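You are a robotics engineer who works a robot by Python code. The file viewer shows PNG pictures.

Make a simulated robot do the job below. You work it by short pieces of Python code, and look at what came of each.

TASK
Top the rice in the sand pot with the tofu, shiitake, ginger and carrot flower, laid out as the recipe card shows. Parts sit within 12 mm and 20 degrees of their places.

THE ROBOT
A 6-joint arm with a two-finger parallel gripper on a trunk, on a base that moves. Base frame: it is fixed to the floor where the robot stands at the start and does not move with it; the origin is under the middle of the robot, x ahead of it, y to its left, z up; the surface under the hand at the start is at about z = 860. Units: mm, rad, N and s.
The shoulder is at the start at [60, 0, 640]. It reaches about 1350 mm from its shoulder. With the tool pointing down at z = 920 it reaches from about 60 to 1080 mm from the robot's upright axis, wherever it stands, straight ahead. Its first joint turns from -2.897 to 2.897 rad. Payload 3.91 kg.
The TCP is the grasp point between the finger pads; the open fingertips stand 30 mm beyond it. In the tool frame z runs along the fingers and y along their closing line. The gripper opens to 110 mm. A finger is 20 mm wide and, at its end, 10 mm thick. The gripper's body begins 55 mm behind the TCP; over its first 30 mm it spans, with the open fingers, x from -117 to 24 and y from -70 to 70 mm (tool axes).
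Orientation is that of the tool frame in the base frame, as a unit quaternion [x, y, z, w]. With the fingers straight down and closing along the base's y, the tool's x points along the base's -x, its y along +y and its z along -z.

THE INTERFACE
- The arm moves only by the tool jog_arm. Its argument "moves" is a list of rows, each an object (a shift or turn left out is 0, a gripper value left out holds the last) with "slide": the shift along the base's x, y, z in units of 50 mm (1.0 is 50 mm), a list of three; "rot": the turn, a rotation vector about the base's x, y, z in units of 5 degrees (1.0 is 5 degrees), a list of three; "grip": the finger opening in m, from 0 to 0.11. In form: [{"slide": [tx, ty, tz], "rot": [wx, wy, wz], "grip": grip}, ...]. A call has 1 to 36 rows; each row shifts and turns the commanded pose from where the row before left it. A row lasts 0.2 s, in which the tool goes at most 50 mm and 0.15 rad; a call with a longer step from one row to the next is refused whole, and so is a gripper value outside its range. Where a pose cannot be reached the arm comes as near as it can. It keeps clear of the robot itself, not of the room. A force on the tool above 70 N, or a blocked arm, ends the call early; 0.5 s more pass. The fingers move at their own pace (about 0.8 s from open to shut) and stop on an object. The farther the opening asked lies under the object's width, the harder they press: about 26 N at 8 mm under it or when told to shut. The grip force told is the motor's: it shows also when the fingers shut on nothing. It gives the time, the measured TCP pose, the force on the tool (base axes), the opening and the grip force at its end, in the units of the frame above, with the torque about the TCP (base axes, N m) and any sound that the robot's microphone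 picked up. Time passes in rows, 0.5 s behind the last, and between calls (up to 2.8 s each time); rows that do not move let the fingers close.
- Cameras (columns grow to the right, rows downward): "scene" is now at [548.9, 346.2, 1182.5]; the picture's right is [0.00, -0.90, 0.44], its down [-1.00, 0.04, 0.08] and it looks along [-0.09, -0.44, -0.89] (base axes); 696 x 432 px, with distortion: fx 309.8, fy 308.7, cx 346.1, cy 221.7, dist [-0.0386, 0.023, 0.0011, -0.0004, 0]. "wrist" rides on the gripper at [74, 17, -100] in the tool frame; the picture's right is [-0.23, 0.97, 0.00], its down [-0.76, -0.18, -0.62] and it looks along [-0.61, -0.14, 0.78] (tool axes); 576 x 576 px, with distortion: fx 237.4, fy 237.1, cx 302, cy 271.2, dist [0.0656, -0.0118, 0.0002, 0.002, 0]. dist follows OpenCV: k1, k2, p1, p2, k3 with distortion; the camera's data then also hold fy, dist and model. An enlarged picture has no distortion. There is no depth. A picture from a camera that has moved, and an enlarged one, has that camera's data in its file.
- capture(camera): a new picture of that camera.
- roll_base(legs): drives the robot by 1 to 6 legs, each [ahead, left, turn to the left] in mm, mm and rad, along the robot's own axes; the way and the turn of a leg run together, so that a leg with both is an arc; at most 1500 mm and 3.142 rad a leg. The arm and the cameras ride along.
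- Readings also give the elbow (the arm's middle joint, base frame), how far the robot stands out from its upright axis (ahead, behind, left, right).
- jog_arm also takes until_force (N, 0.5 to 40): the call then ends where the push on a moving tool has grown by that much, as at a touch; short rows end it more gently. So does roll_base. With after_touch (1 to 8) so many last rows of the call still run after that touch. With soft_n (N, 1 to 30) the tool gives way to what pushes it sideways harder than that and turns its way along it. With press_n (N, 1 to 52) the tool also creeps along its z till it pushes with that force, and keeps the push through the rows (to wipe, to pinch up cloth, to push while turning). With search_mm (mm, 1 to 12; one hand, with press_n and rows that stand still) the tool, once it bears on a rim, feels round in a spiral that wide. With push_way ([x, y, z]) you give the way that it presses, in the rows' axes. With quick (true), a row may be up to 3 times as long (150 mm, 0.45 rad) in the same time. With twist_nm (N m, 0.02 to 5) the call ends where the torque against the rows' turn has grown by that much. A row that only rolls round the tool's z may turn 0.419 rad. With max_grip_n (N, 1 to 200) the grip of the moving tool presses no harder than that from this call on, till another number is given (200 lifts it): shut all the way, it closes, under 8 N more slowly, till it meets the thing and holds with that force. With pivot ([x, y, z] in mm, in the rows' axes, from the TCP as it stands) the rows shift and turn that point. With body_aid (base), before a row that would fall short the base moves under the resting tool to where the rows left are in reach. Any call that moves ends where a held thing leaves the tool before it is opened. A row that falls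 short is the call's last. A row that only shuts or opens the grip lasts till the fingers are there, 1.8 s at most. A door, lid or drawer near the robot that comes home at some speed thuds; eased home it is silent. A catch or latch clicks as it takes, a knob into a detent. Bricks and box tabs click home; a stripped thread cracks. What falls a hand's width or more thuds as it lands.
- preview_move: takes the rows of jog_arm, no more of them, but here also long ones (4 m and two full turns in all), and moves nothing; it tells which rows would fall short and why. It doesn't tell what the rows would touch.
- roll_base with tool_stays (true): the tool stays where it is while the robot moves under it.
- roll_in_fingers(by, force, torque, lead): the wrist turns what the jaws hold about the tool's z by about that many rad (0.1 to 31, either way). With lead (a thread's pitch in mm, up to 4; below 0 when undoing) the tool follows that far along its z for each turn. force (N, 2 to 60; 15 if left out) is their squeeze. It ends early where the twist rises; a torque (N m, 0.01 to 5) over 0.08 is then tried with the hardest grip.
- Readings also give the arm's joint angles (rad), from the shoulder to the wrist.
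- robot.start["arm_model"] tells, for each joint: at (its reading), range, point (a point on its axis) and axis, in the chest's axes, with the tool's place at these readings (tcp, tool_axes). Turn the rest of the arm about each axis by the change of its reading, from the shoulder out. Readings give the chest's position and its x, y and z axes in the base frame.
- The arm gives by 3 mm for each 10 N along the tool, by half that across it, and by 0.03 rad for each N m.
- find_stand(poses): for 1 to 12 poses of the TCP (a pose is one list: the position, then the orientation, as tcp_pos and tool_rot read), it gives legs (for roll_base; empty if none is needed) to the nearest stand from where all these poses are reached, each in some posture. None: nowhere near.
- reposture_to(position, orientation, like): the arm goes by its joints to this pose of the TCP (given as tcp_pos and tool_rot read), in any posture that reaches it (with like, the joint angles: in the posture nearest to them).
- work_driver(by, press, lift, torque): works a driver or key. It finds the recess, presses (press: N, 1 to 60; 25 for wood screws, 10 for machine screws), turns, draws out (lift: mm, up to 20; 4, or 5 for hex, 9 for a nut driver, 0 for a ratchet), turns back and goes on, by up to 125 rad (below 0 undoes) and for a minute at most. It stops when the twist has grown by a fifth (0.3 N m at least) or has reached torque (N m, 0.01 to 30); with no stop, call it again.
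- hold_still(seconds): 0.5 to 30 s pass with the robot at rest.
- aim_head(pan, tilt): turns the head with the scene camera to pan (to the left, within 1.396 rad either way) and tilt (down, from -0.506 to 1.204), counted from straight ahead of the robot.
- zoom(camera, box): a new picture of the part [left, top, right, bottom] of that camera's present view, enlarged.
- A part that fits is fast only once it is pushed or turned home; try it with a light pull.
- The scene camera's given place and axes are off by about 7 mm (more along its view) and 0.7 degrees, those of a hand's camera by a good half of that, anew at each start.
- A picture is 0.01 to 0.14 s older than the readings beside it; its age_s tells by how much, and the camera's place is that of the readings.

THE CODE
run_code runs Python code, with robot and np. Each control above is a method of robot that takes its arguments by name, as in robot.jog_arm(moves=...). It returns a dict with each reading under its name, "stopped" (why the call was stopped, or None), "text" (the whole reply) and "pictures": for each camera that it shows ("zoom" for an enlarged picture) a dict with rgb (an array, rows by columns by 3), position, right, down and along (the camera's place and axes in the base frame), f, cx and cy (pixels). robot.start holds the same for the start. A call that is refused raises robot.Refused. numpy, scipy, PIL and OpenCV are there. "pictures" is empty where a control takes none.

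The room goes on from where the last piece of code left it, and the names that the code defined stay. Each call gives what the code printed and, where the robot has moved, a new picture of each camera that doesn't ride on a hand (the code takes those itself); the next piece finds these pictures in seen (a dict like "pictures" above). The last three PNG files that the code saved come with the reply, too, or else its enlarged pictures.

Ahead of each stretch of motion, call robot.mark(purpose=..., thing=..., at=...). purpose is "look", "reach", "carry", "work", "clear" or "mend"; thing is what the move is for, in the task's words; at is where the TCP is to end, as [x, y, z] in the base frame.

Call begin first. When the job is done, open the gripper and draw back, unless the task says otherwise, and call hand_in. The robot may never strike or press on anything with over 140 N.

Request:
begin()

```text
The code runs in /workdir/runs/start0.
time: 0.0
tcp_pos: [447.7, 390.2, 1142.8]
tool_rot: [0.0, 1.0, 0.0, -0.001]
ft_force: [0.2, 0.2, -0.1]
torque: [-0.02, 0.01, -0.03]
opening: 110.0
gripper_force: 0.1
joint angles: [-0.791, -0.061, 0.0, 1.504, 0.0, 1.696, 0.791]
elbow: [69.0, 6.5, 1233.3]
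robot x, y, heading: [-0.5, -1.2, 0.003]
stands out: [571.0, 305.0, 460.0, 305.0]
chest position: [61.1, 0.3, 639.0]
chest axes: [[1.0, 0.0, -0.0022], [0.0, 1.0, -0.0012], [0.0022, 0.0012, 1.0]]
head pan, tilt: [-0.457, 0.091]
at 0 s; pictures: scene
```

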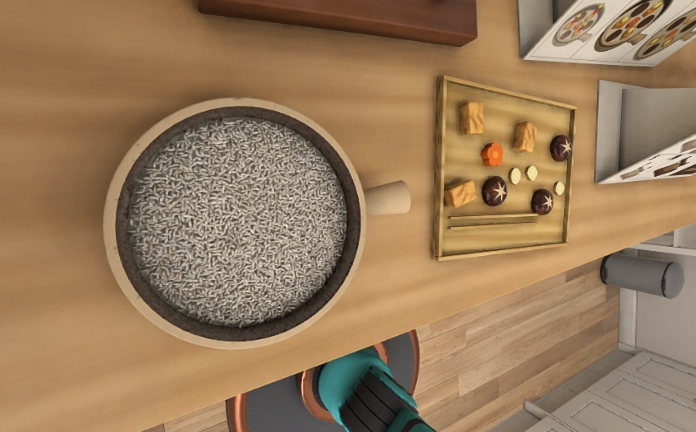

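```python
print(robot.start.keys())
for k,v in robot.start.items():
    if k not in ('pictures',): print(k, v)
from PIL import Image
import cv2
def info(p): return {k:(v if k!='rgb' else v.shape) for k,v in p.items()}
s=robot.capture(camera='scene'); print(info(s['pictures']['scene']))
w=robot.capture(camera='wrist'); print(info(w['pictures']['wrist']))
Image.fromarray(w['pictures']['wrist']['rgb']).save('w0.png')
z=robot.zoom(camera='scene',box=[500,0,696,200]); print(info(z['pictures']['zoom']))
Image.fromarray(z['pictures']['zoom']['rgb']).save('z0.png')
z2=robot.zoom(camera='scene',box=[420,60,600,270])
Image.fromarray(z2['pictures']['zoom']['rgb']).save('z1.png')
```

```text
dict_keys(['stopped', 'text', 'time', 'tcp_pos', 'tool_rot', 'ft_force', 'torque', 'opening', 'gripper_force', 'joint angles', 'elbow', 'robot x, y, heading', 'stands out', 'chest position', 'chest axes', 'head pan, tilt', 'pictures', 'arm_model'])
stopped None
text time: 0.0
tcp_pos: [447.7, 390.2, 1142.8]
tool_rot: [0.0, 1.0, 0.0, -0.001]
ft_force: [0.2, 0.2, -0.1]
torque: [-0.02, 0.01, -0.03]
opening: 110.0
gripper_force: 0.1
joint angles: [-0.791, -0.061, 0.0, 1.504, 0.0, 1.696, 0.791]
elbow: [69.0, 6.5, 1233.3]
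robot x, y, heading: [-0.5, -1.2, 0.003]
stands out: [571.0, 305.0, 460.0, 305.0]
chest position: [61.1, 0.3, 639.0]
chest axes: [[1.0, 0.0, -0.0022], [0.0, 1.0, -0.0012], [0.0022, 0.0012, 1.0]]
head pan, tilt: [-0.457, 0.091]
time 0.0
tcp_pos [447.7, 390.2, 1142.8]
tool_rot [0.0, 1.0, 0.0, -0.001]
ft_force [0.2, 0.2, -0.1]
torque [-0.02, 0.01, -0.03]
opening 110.0
gripper_force 0.1
joint angles [-0.791, -0.061, 0.0, 1.504, 0.0, 1.696, 0.791]
elbow [69.0, 6.5, 1233.3]
robot x, y, heading [-0.5, -1.2, 0.003]
stands out [571.0, 305.0, 460.0, 305.0]
chest position [61.1, 0.3, 639.0]
chest axes [[1.0, 0.0, -0.0022], [0.0, 1.0, -0.0012], [0.0022, 0.0012, 1.0]]
head pan, tilt [-0.457, 0.091]
arm_model {'at': [-0.78994, -0.06056, 0.0, 1.505, 0.0, 1.69559, 0.79029], 'range': [[-2.86234, 2.86234], [-1.46608, 2.05949], [0.0, 0.0], [0.03491, 2.56563], [-2.86234, 2.86234], [-2.00713, 2.00713], [-3.00197, 3.00197]], 'point': [[-1.1, -0.6, -149.3], [-1.4, -0.8, 0.7], [-9.4, -8.7, 178.1], [4.6, 5.8, 595.2], [122.6, 125.0, 663.5], [382.3, 387.1, 711.3], [382.5, 387.3, 641.3]], 'axis': [[0.0022, 0.0012, -1.0], [-0.7104, 0.7038, -0.0007], [0.0, 0.0, 0.0], [-0.7104, 0.7038, -0.0007], [0.698, 0.7045, 0.1284], [-0.7103, 0.7038, -0.0007], [0.0033, 0.0023, -1.0]], 'slides': [False, False, False, False, False, False, False], 'tcp': [383.0, 387.6, 506.3], 'tool_axes': [[-1.0, 0.0003, -0.0033], [0.0003, 1.0, 0.0023], [0.0033, 0.0023, -1.0]]}
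{'position': array([ 548.9,  346.2, 1182.5]), 'right': array([ 2.000e-04, -8.969e-01,  4.422e-01]), 'down': array([-0.9958,  0.0405,  0.0826]), 'along': array([-0.092 , -0.4403, -0.8931]), 'f': 309.8, 'cx': 346.1, 'cy': 221.7, 'fy': 308.7, 'dist': array([-0.0386,  0.023 ,  0.0011, -0.0004,  0.    ]), 'model': 'radial', 'age_s': 0.034, 'rgb': (432, 696, 3)}
{'position': array([ 374.3,  407.6, 1243.1]), 'right': array([ 0.2266,  0.974 , -0.0021]), 'down': array([ 0.763 , -0.1762,  0.6219]), 'along': array([ 0.6053, -0.1426, -0.7831]), 'f': 237.4, 'cx': 302.0, 'cy': 271.2, 'fy': 237.1, 'dist': array([ 0.0656, -0.0118,  0.0002,  0.002 ,  0.    ]), 'model': 'radial', 'age_s': 0.037, 'rgb': (576, 576, 3)}
{'position': array([ 548.9,  346.2, 1182.5]), 'right': array([ 2.000e-04, -8.969e-01,  4.422e-01]), 'down': array([-0.9958,  0.0405,  0.0826]), 'along': array([-0.092 , -0.4403, -0.8931]), 'f': 656.9, 'cx': -81.0, 'cy': 481.0, 'age_s': 0.034, 'rgb': (434, 696, 3)}
at 0 s; pictures: w0.png, z0.png, z1.png
```

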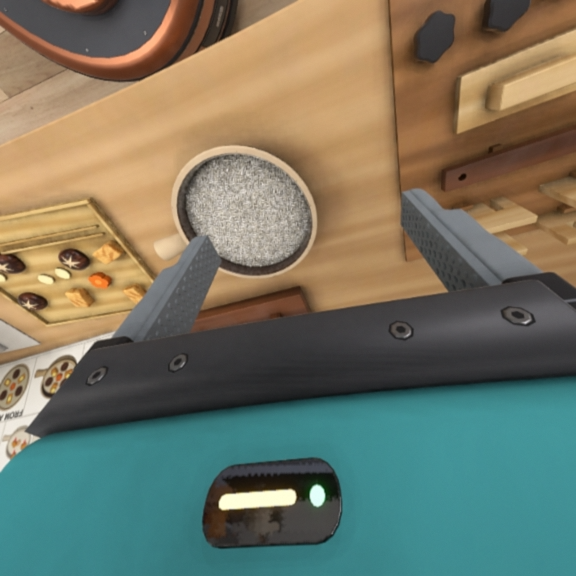

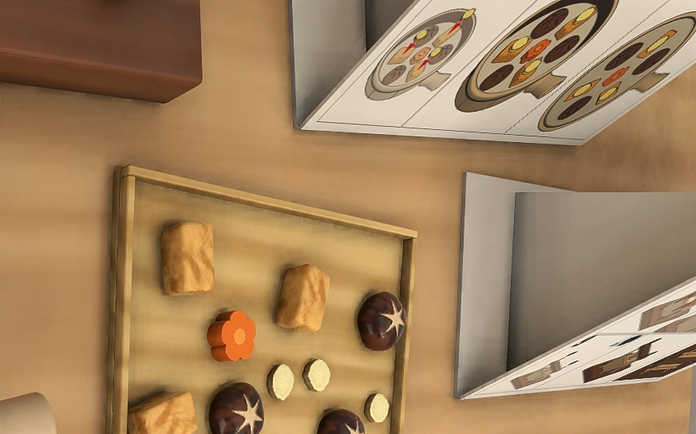

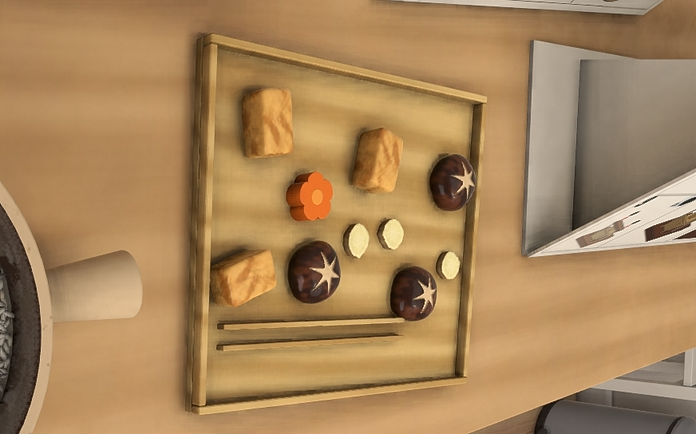

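```python
S0=s['pictures']['scene']; W0=w['pictures']['wrist']
Z_tray0=z2['pictures']['zoom']
Zpot0=robot.zoom(camera='scene',box=[90,80,420,360])['pictures']['zoom']
Wpot0=robot.zoom(camera='wrist',box=[140,130,330,320])['pictures']['zoom']
Wtray0=robot.zoom(camera='wrist',box=[0,180,170,350])['pictures']['zoom']
Wcard0=robot.zoom(camera='wrist',box=[0,340,130,470])['pictures']['zoom']
robot.mark(purpose='look',thing='recipe card',at=[447.7,390.2,1142.8])
r=robot.aim_head(pan=-0.95,tilt=-0.25)
print(r['text'])
s=robot.capture(camera='scene'); S1=s['pictures']['scene']; print(info(S1))
Image.fromarray(Wcard0['rgb']).save('a.png')
Image.fromarray(Wtray0['rgb']).save('b.png')
Image.fromarray(Zpot0['rgb']).save('c.png')
```

```text
time: 1.3
tcp_pos: [447.9, 390.4, 1142.4]
tool_rot: [0.0, 1.0, 0.0, -0.001]
ft_force: [-0.1, 0.0, 0.2]
torque: [0.02, 0.0, 0.01]
opening: 110.0
gripper_force: 0.1
joint angles: [-0.791, -0.059, 0.0, 1.504, 0.0, 1.696, 0.791]
elbow: [69.4, 7.9, 1234.6]
robot x, y, heading: [-0.5, -1.2, 0.003]
stands out: [595.0, 305.0, 461.0, 305.0]
chest position: [61.1, 0.3, 639.0]
chest axes: [[1.0, 0.0, -0.0022], [0.0, 1.0, -0.0012], [0.0022, 0.0012, 1.0]]
head pan, tilt: [-0.948, -0.248]
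{'position': array([ 581.5,  318.3, 1219.8]), 'right': array([ 0.0015, -0.5827,  0.8127]), 'down': array([-0.97  , -0.1985, -0.1405]), 'along': array([ 0.2432, -0.7881, -0.5655]), 'f': 309.8, 'cx': 346.1, 'cy': 221.7, 'fy': 308.7, 'dist': array([-0.0386,  0.023 ,  0.0011, -0.0004,  0.    ]), 'model': 'radial', 'age_s': 0.034, 'rgb': (432, 696, 3)}
at 1 s; pictures: scene, a.png, b.png, c.png
```

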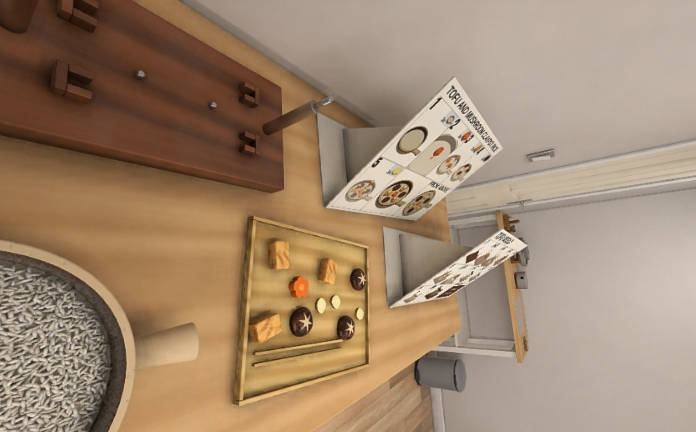

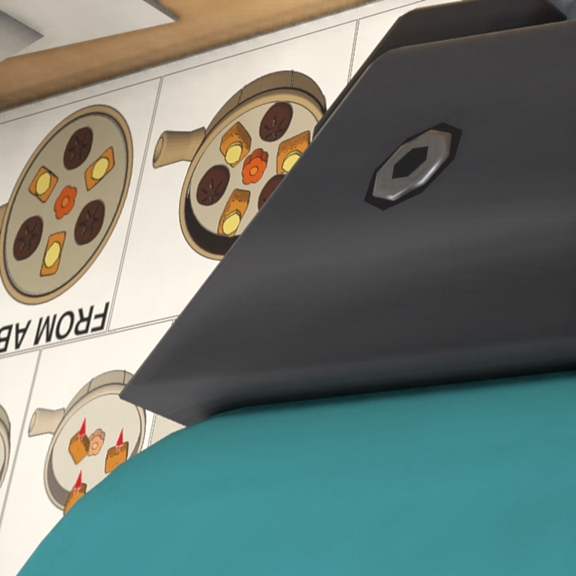

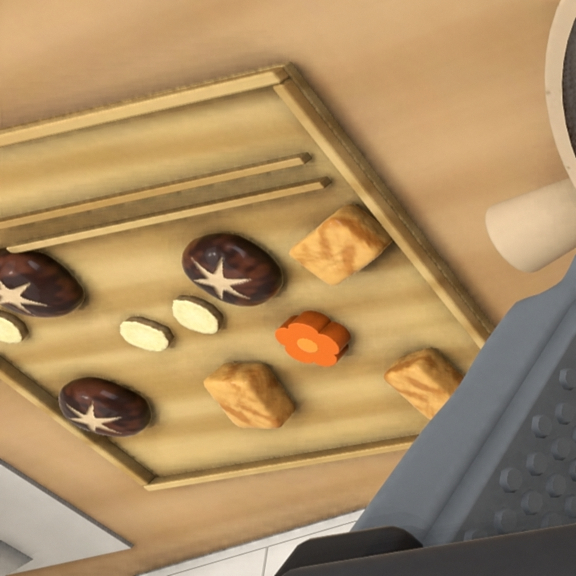

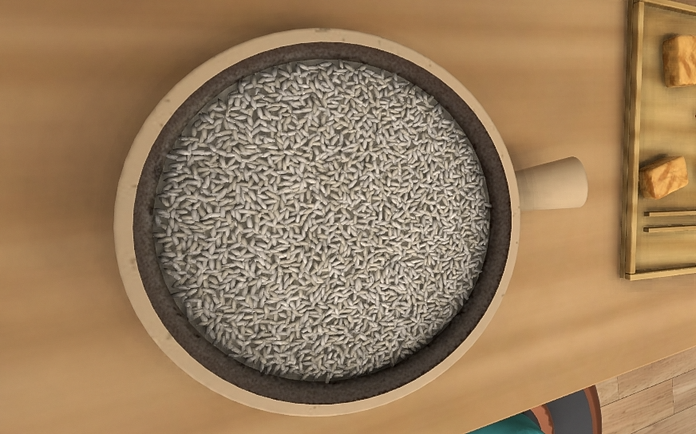

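```python
Zc=robot.zoom(camera='scene',box=[315,65,515,230])['pictures']['zoom']; print(info(Zc))
Zc1=robot.zoom(camera='scene',box=[335,155,451,227])['pictures']['zoom']; print(info(Zc1))
Zc2=robot.zoom(camera='scene',box=[390,110,506,190])['pictures']['zoom']; print(info(Zc2))
Ztray1=robot.zoom(camera='scene',box=[225,205,385,410])['pictures']['zoom']
Image.fromarray(Zc['rgb']).resize((1392,868),Image.LANCZOS).save('a.png')
Image.fromarray(Zc1['rgb']).resize((1392,868),Image.LANCZOS).save('b.png')
Image.fromarray(Zc2['rgb']).resize((1392,868),Image.LANCZOS).save('c.png')
```

```text
{'position': array([ 581.5,  318.3, 1219.8]), 'right': array([ 0.0015, -0.5827,  0.8127]), 'down': array([-0.97  , -0.1985, -0.1405]), 'along': array([ 0.2432, -0.7881, -0.5655]), 'f': 798.9, 'cx': 166.9, 'cy': 412.6, 'age_s': 0.034, 'rgb': (434, 696, 3)}
{'position': array([ 581.5,  318.3, 1219.8]), 'right': array([ 0.0015, -0.5827,  0.8127]), 'down': array([-0.97  , -0.1985, -0.1405]), 'along': array([ 0.2432, -0.7881, -0.5655]), 'f': 1847.5, 'cx': 66.1, 'cy': 402.2, 'age_s': 0.034, 'rgb': (434, 696, 3)}
{'position': array([ 581.5,  318.3, 1219.8]), 'right': array([ 0.0015, -0.5827,  0.8127]), 'down': array([-0.97  , -0.1985, -0.1405]), 'along': array([ 0.2432, -0.7881, -0.5655]), 'f': 1642.0, 'cx': -198.0, 'cy': 602.9, 'age_s': 0.034, 'rgb': (434, 696, 3)}
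at 1 s; pictures: a.png, b.png, c.png
```

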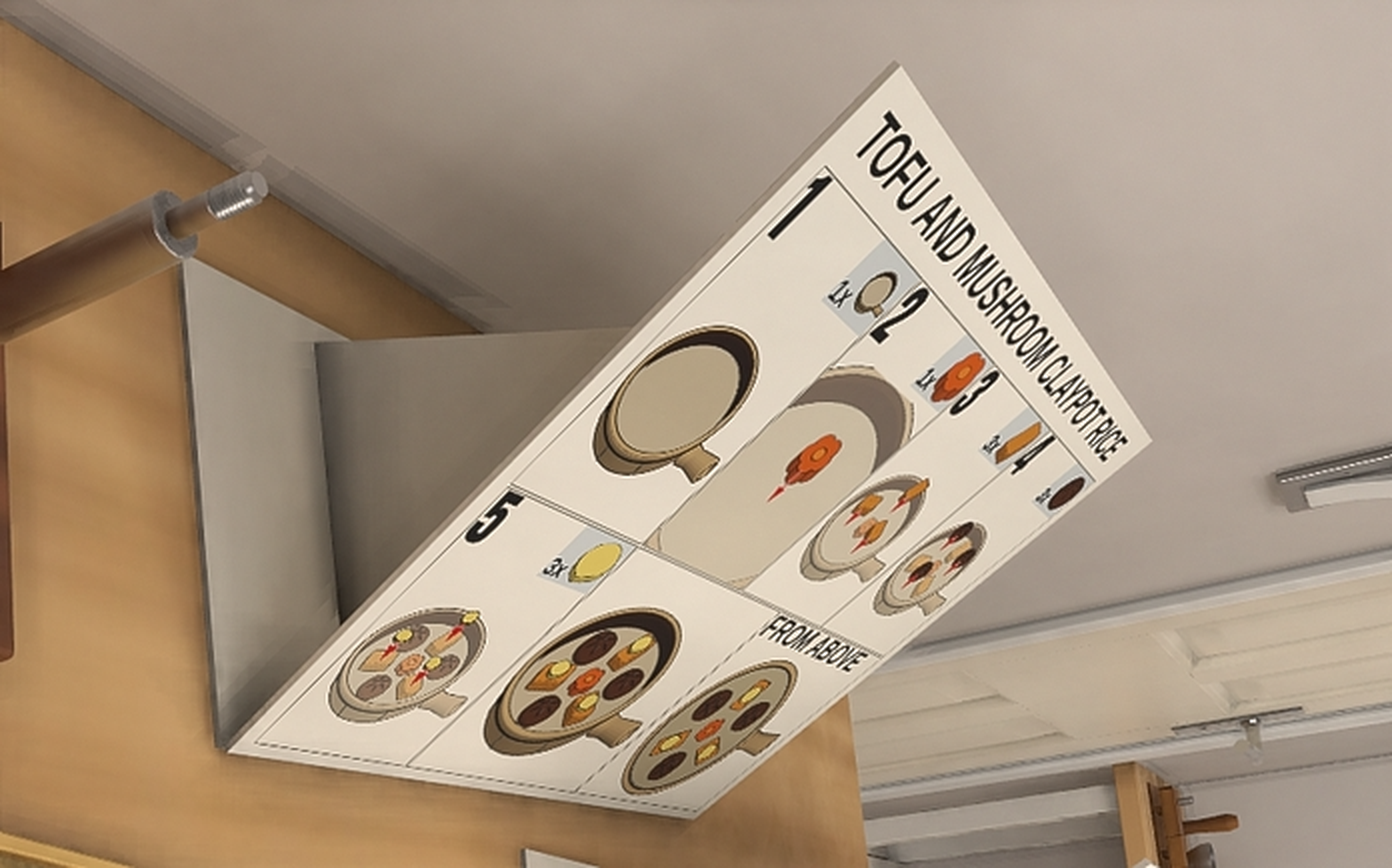

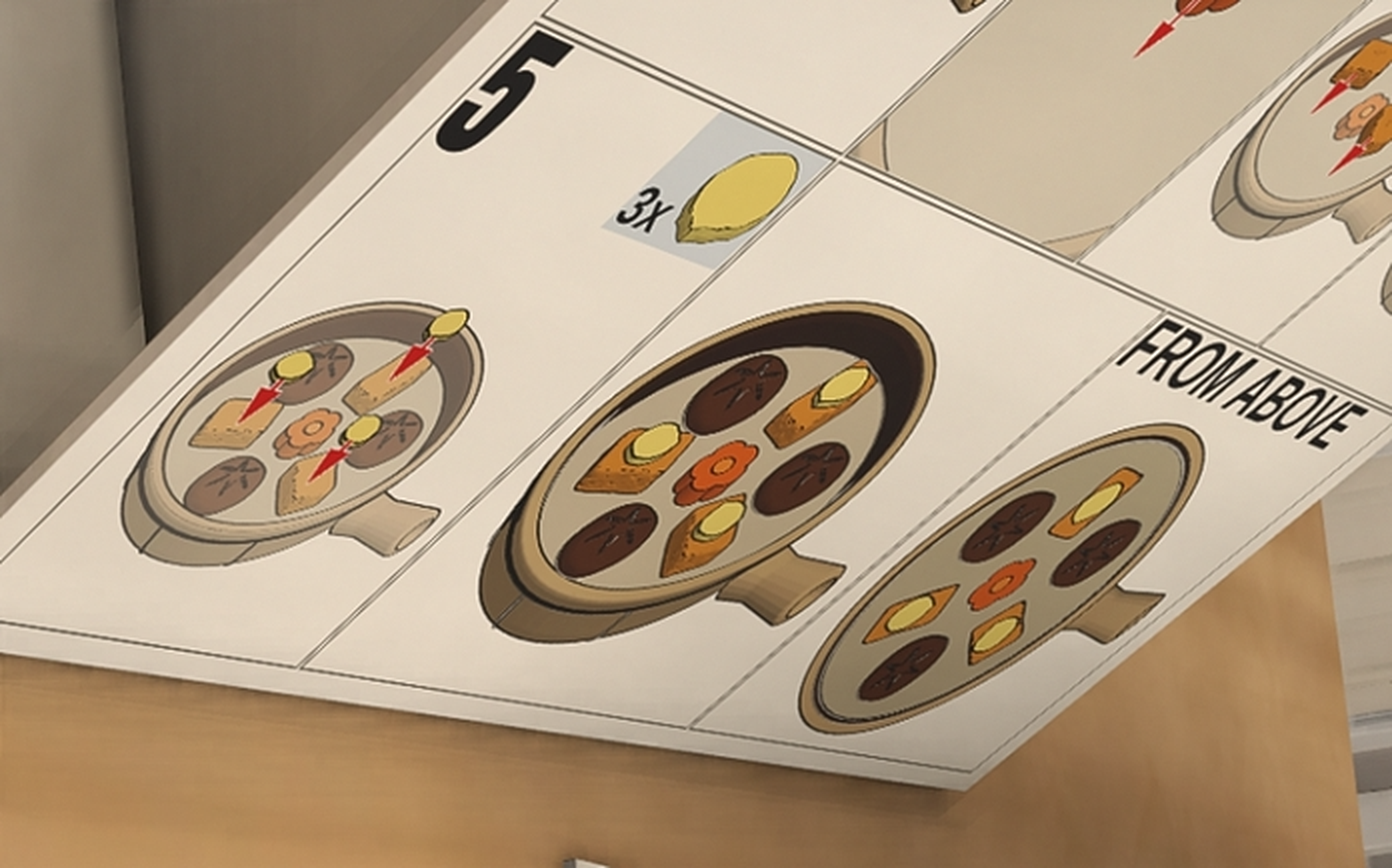

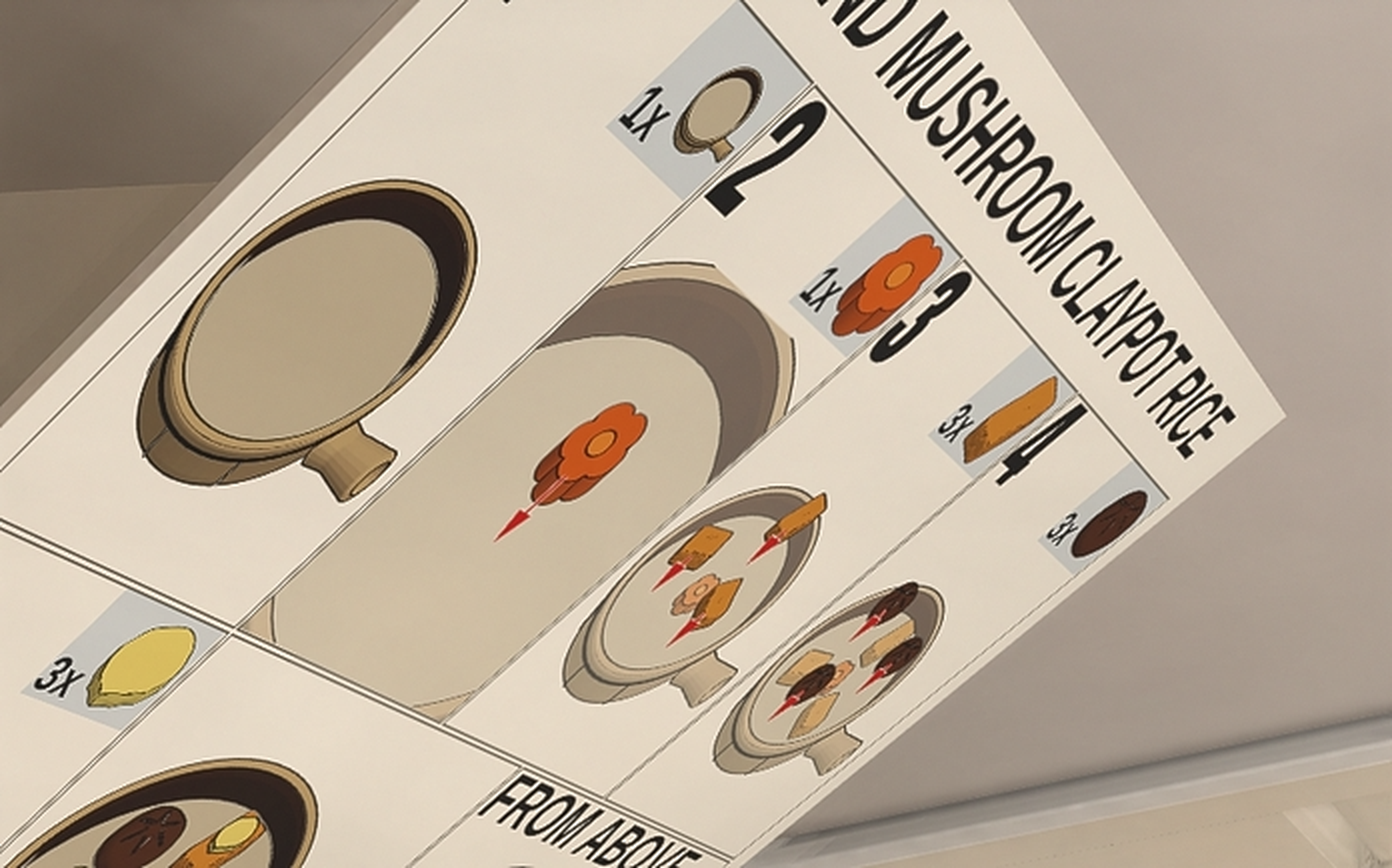

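```python
from scipy.optimize import least_squares
from scipy.spatial.transform import Rotation as Rot
def Rm(p):
    R=np.array([p['right'],p['down'],p['along']],float).T
    U,_,Vt=np.linalg.svd(R); return U@Vt
def ray(p,u,v):
    fy=p.get('fy',p['f'])
    if 'dist' in p and p['dist'] is not None:
        K=np.array([[p['f'],0,p['cx']],[0,fy,p['cy']],[0,0,1]])
        x,y=cv2.undistortPoints(np.array([[[u,v]]],float),K,np.array(p['dist'],float))[0,0]
    else: x,y=(u-p['cx'])/p['f'],(v-p['cy'])/fy
    d=Rm(p)@np.array([x,y,1.]); return d/np.linalg.norm(d)
def onz(p,u,v,z):
    d=ray(p,u,v); o=np.array(p['position'],float); return o+d*(z-o[2])/d[2]
def proj(p,X):
    X=np.atleast_2d(np.array(X,float)); c=(X-np.array(p['position']))@Rm(p)
    x=c[:,0]/c[:,2]; y=c[:,1]/c[:,2]
    if 'dist' in p and p['dist'] is not None:
        k1,k2,p1,p2,k3=p['dist']; r2=x*x+y*y; g=1+k1*r2+k2*r2**2+k3*r2**3
        x,y=x*g+2*p1*x*y+p2*(r2+2*x*x), y*g+p1*(r2+2*y*y)+2*p2*x*y
    return np.stack([x*p['f']+p['cx'],y*p.get('fy',p['f'])+p['cy']],1)
def tri(obs):
    A=np.zeros((3,3));b=np.zeros(3)
    for p,u,v in obs:
        d=ray(p,u,v);M=np.eye(3)-np.outer(d,d);A+=M;b+=M@np.array(p['position'])
    X=np.linalg.solve(A,b)
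    return X,[round(float(np.linalg.norm(np.cross(X-np.array(p['position']),ray(p,u,v)))),1) for p,u,v in obs]
def plane_img(p,O,ex,ey,w,h,sc):
    uu,vv=np.meshgrid(np.arange(int(w*sc))/sc,np.arange(int(h*sc))/sc)
    X=O+uu[...,None]*ex+vv[...,None]*ey
    q=proj(p,X.reshape(-1,3)).reshape(uu.shape+(2,)).astype(np.float32)
    return cv2.remap(p['rgb'],q[...,0],q[...,1],cv2.INTER_CUBIC)
pts=(np.array([[902,65],[1152,440],[696,818],[228,752]])+.5)/2-.5
def card(x):
    O=np.array([x[0],x[1],863.]); a,t,Wd,H=x[2:]
    ex=np.array([np.cos(a),np.sin(a),0]); n=np.array([-np.sin(a),np.cos(a),0]); up=n*np.sin(t)+np.array([0,0,np.cos(t)])
    return O,ex,up,Wd,H
def f(x):
    O,ex,up,Wd,H=card(x)
    return (proj(Zc,[O+up*H,O+up*H+ex*Wd,O+ex*Wd,O])-pts).ravel()
o=least_squares(f,[750,-150,-1.57,0.3,290,210]); print(o.x,o.fun)
O,ex,up,Wd,H=card(o.x); CARD=(O,ex,up,Wd,H)
Image.fromarray(plane_img(Zc,O+up*H,ex,-up,Wd,H,4)).save('a.png')
Zc3=robot.zoom(camera='scene',box=[395,180,445,220])['pictures']['zoom']; print(info(Zc3))
Image.fromarray(plane_img(Zc3,O+up*H*0.47+ex*Wd*0.64,ex,-up,Wd*.36,H*.47,9)).save('b.png')
Image.fromarray(plane_img(Wcard0,O+up*H*0.6+ex*Wd*0.55,ex,-up,Wd*.55,H*.7,6)).save('c.png')
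```

```text
[ 7.48683664e+02 -1.12382076e+02 -1.41822720e+00  5.30288192e-01
  4.35844339e+02  3.04037982e+02] [ 0.67896668 -0.42081059 -1.20813098  0.75224298  0.1154325  -0.65413792
 -0.07519031  0.40570252]
{'position': array([ 581.5,  318.3, 1219.8]), 'right': array([ 0.0015, -0.5827,  0.8127]), 'down': array([-0.97  , -0.1985, -0.1405]), 'along': array([ 0.2432, -0.7881, -0.5655]), 'f': 3328.3, 'cx': -449.2, 'cy': 452.1, 'age_s': 0.034, 'rgb': (434, 696, 3)}
at 1 s; pictures: a.png, b.png, c.png
```

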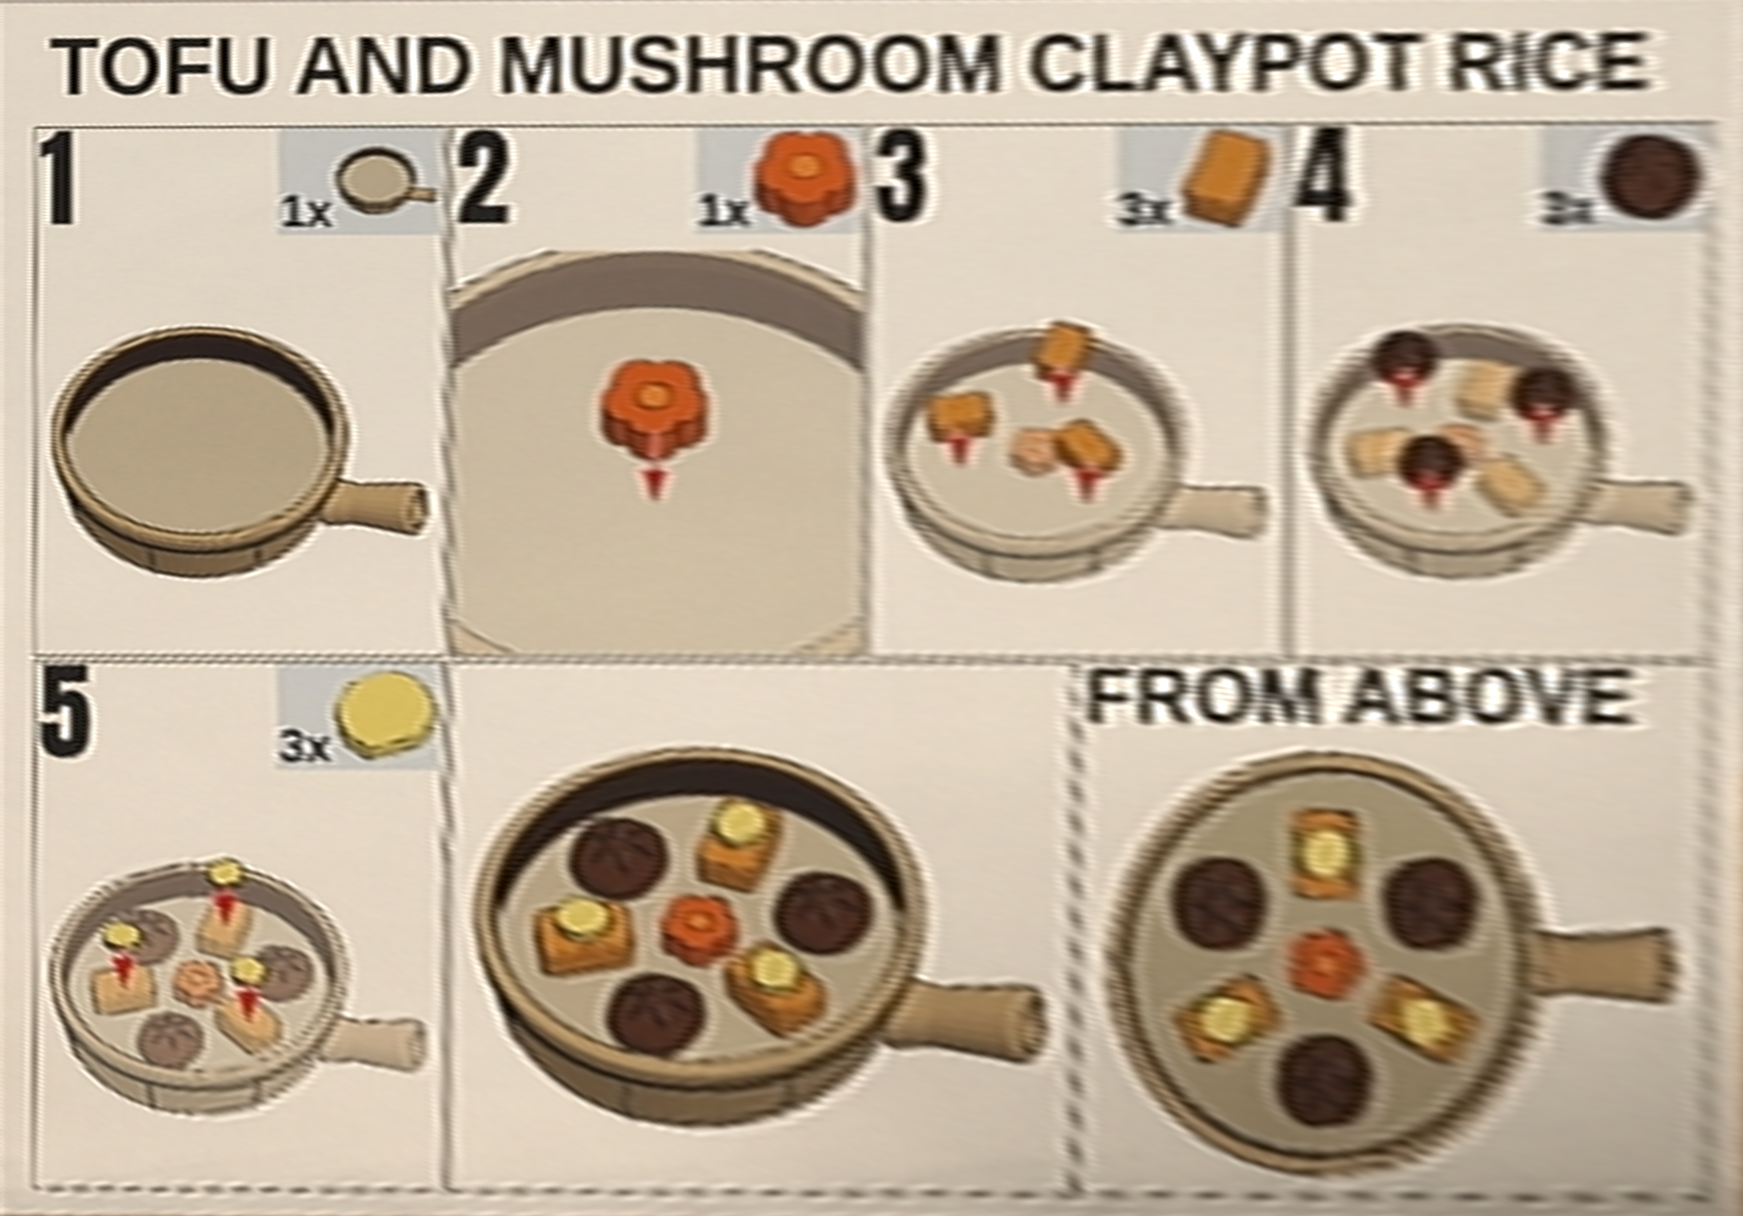

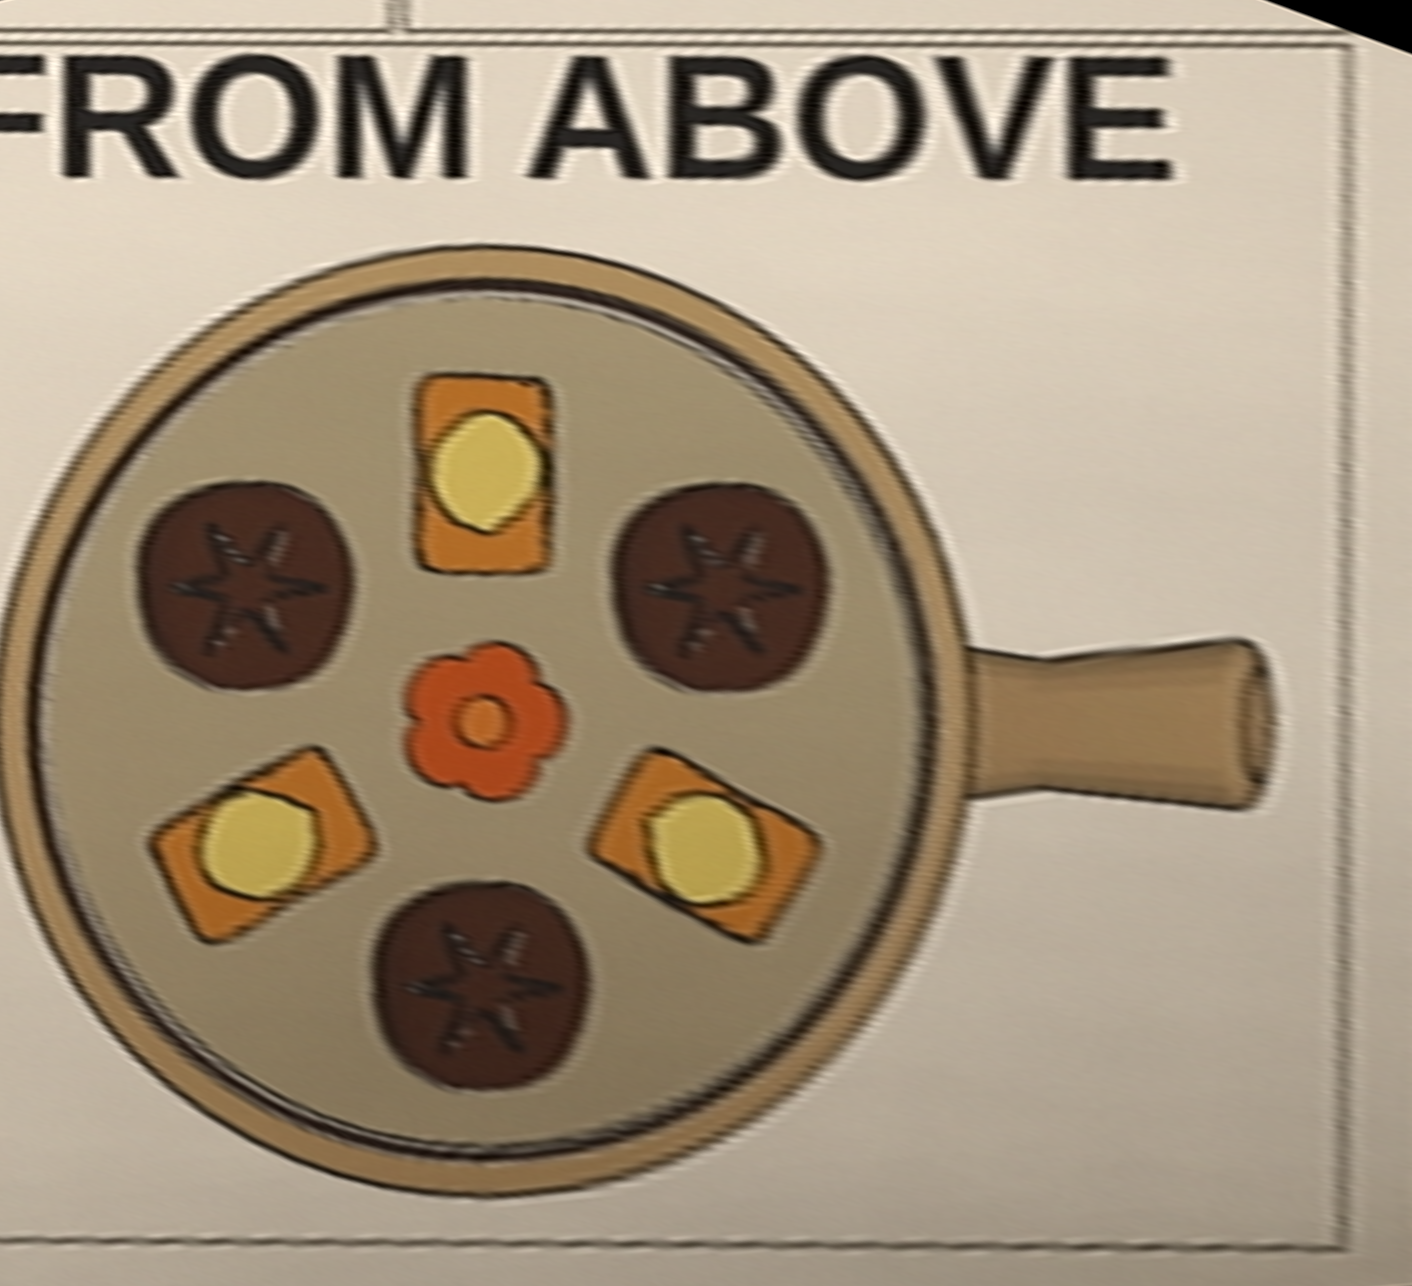

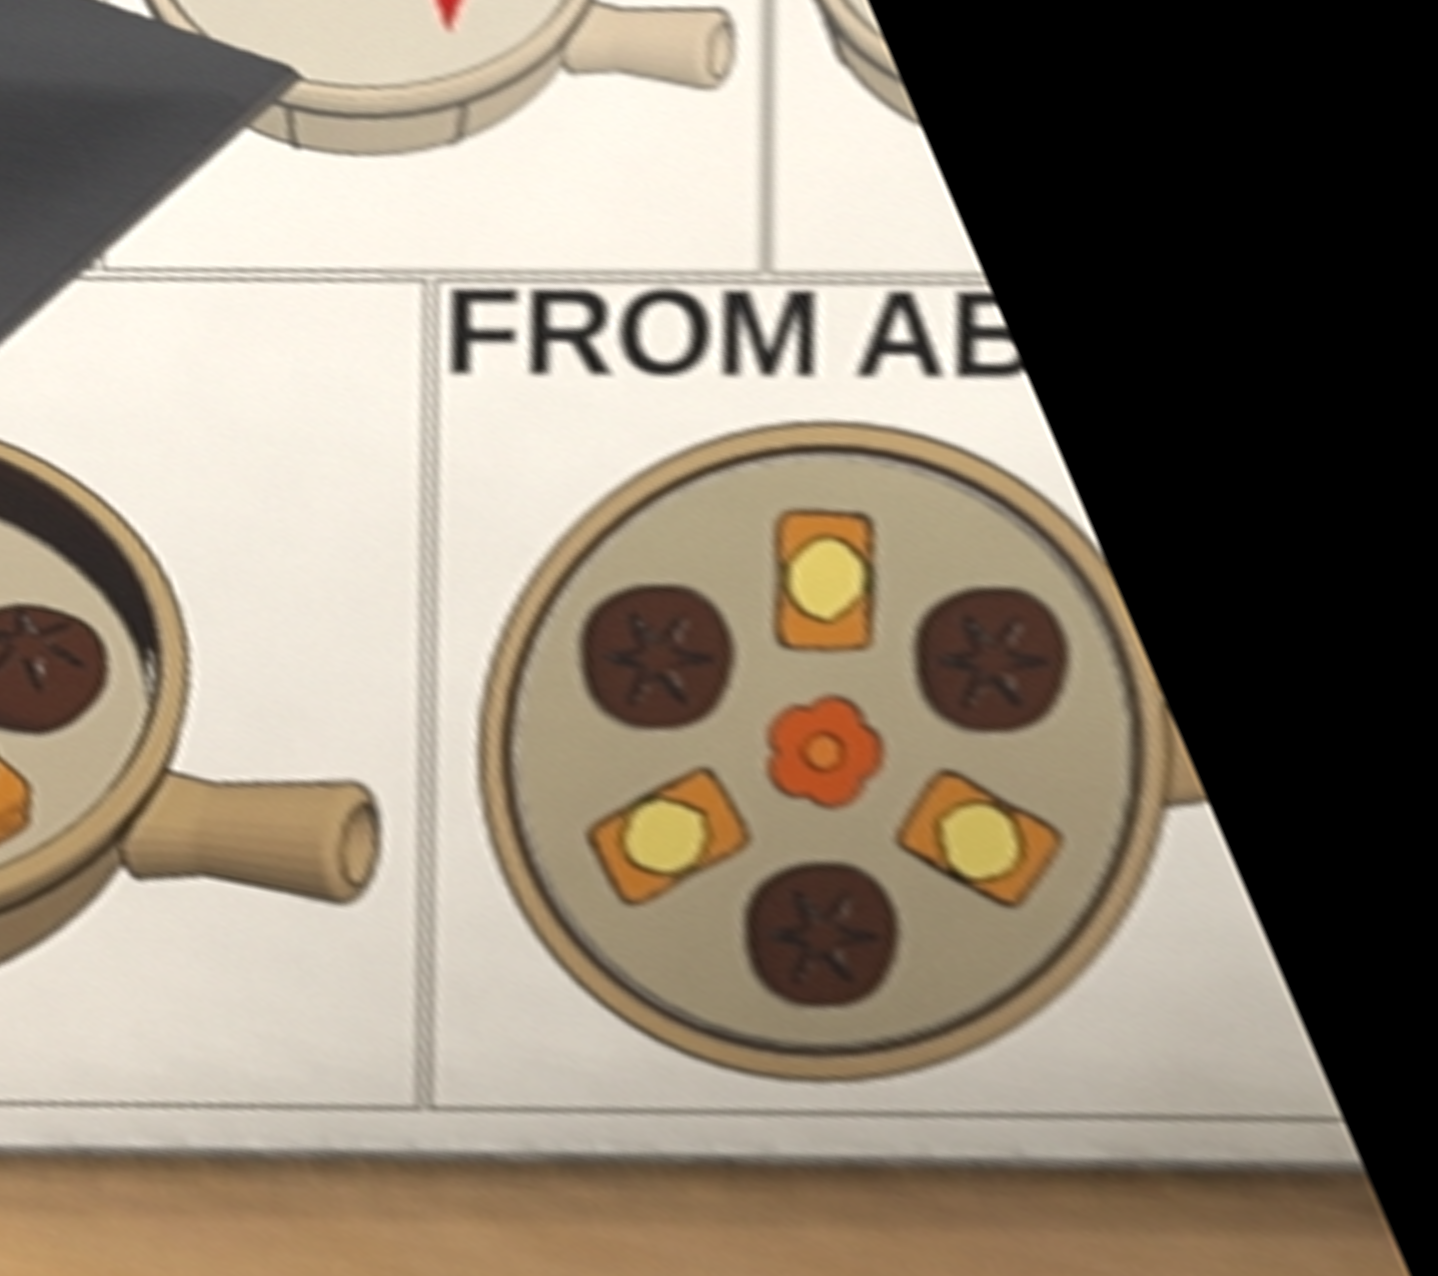

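```python
def ortho(p,x0,x1,y0,y1,z,sc,grid=20):
    # up = +x, right = -y
    im=plane_img(p,np.array([x1,y1,z],float),np.array([0,-1.,0]),np.array([-1.,0,0]),y1-y0,x1-x0,sc).copy()
    if grid:
        ov=im.copy()
        for x in range(int(np.ceil(x0/grid))*grid,int(x1)+1,grid):
            cv2.line(ov,(0,int((x1-x)*sc)),(im.shape[1],int((x1-x)*sc)),(0,255,255),1)
        for y in range(int(np.ceil(y0/grid))*grid,int(y1)+1,grid):
            cv2.line(ov,(int((y1-y)*sc),0),(int((y1-y)*sc),im.shape[0]),(0,255,255),1)
        im=cv2.addWeighted(im,.7,ov,.3,0)
        for x in range(int(np.ceil(x0/grid))*grid,int(x1)+1,grid):
            cv2.putText(im,str(x),(0,int((x1-x)*sc)-2),0,.4,(0,0,255),1)
        for y in range(int(np.ceil(y0/grid))*grid,int(y1)+1,grid):
            cv2.putText(im,str(y),(int((y1-y)*sc)+2,12),0,.4,(0,0,255),1)
    return im
def save(n,im,k=1):
    I=Image.fromarray(im)
    if k!=1: I=I.resize((int(I.width*k),int(I.height*k)),Image.LANCZOS)
    I.save(n)
save('a.png',np.hstack([ortho(p,440,760,-240,60,868,2) for p in (Z_tray0,Ztray1,Wtray0)]))
save('b.png',ortho(S1,300,1100,-600,500,860,1.2,50))
Zt=robot.zoom(camera='scene',box=[245,235,375,350])['pictures']['zoom']
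save('c.png',Zt['rgb'],2)
```

```text
at 1 s; pictures: a.png, b.png, c.png
```

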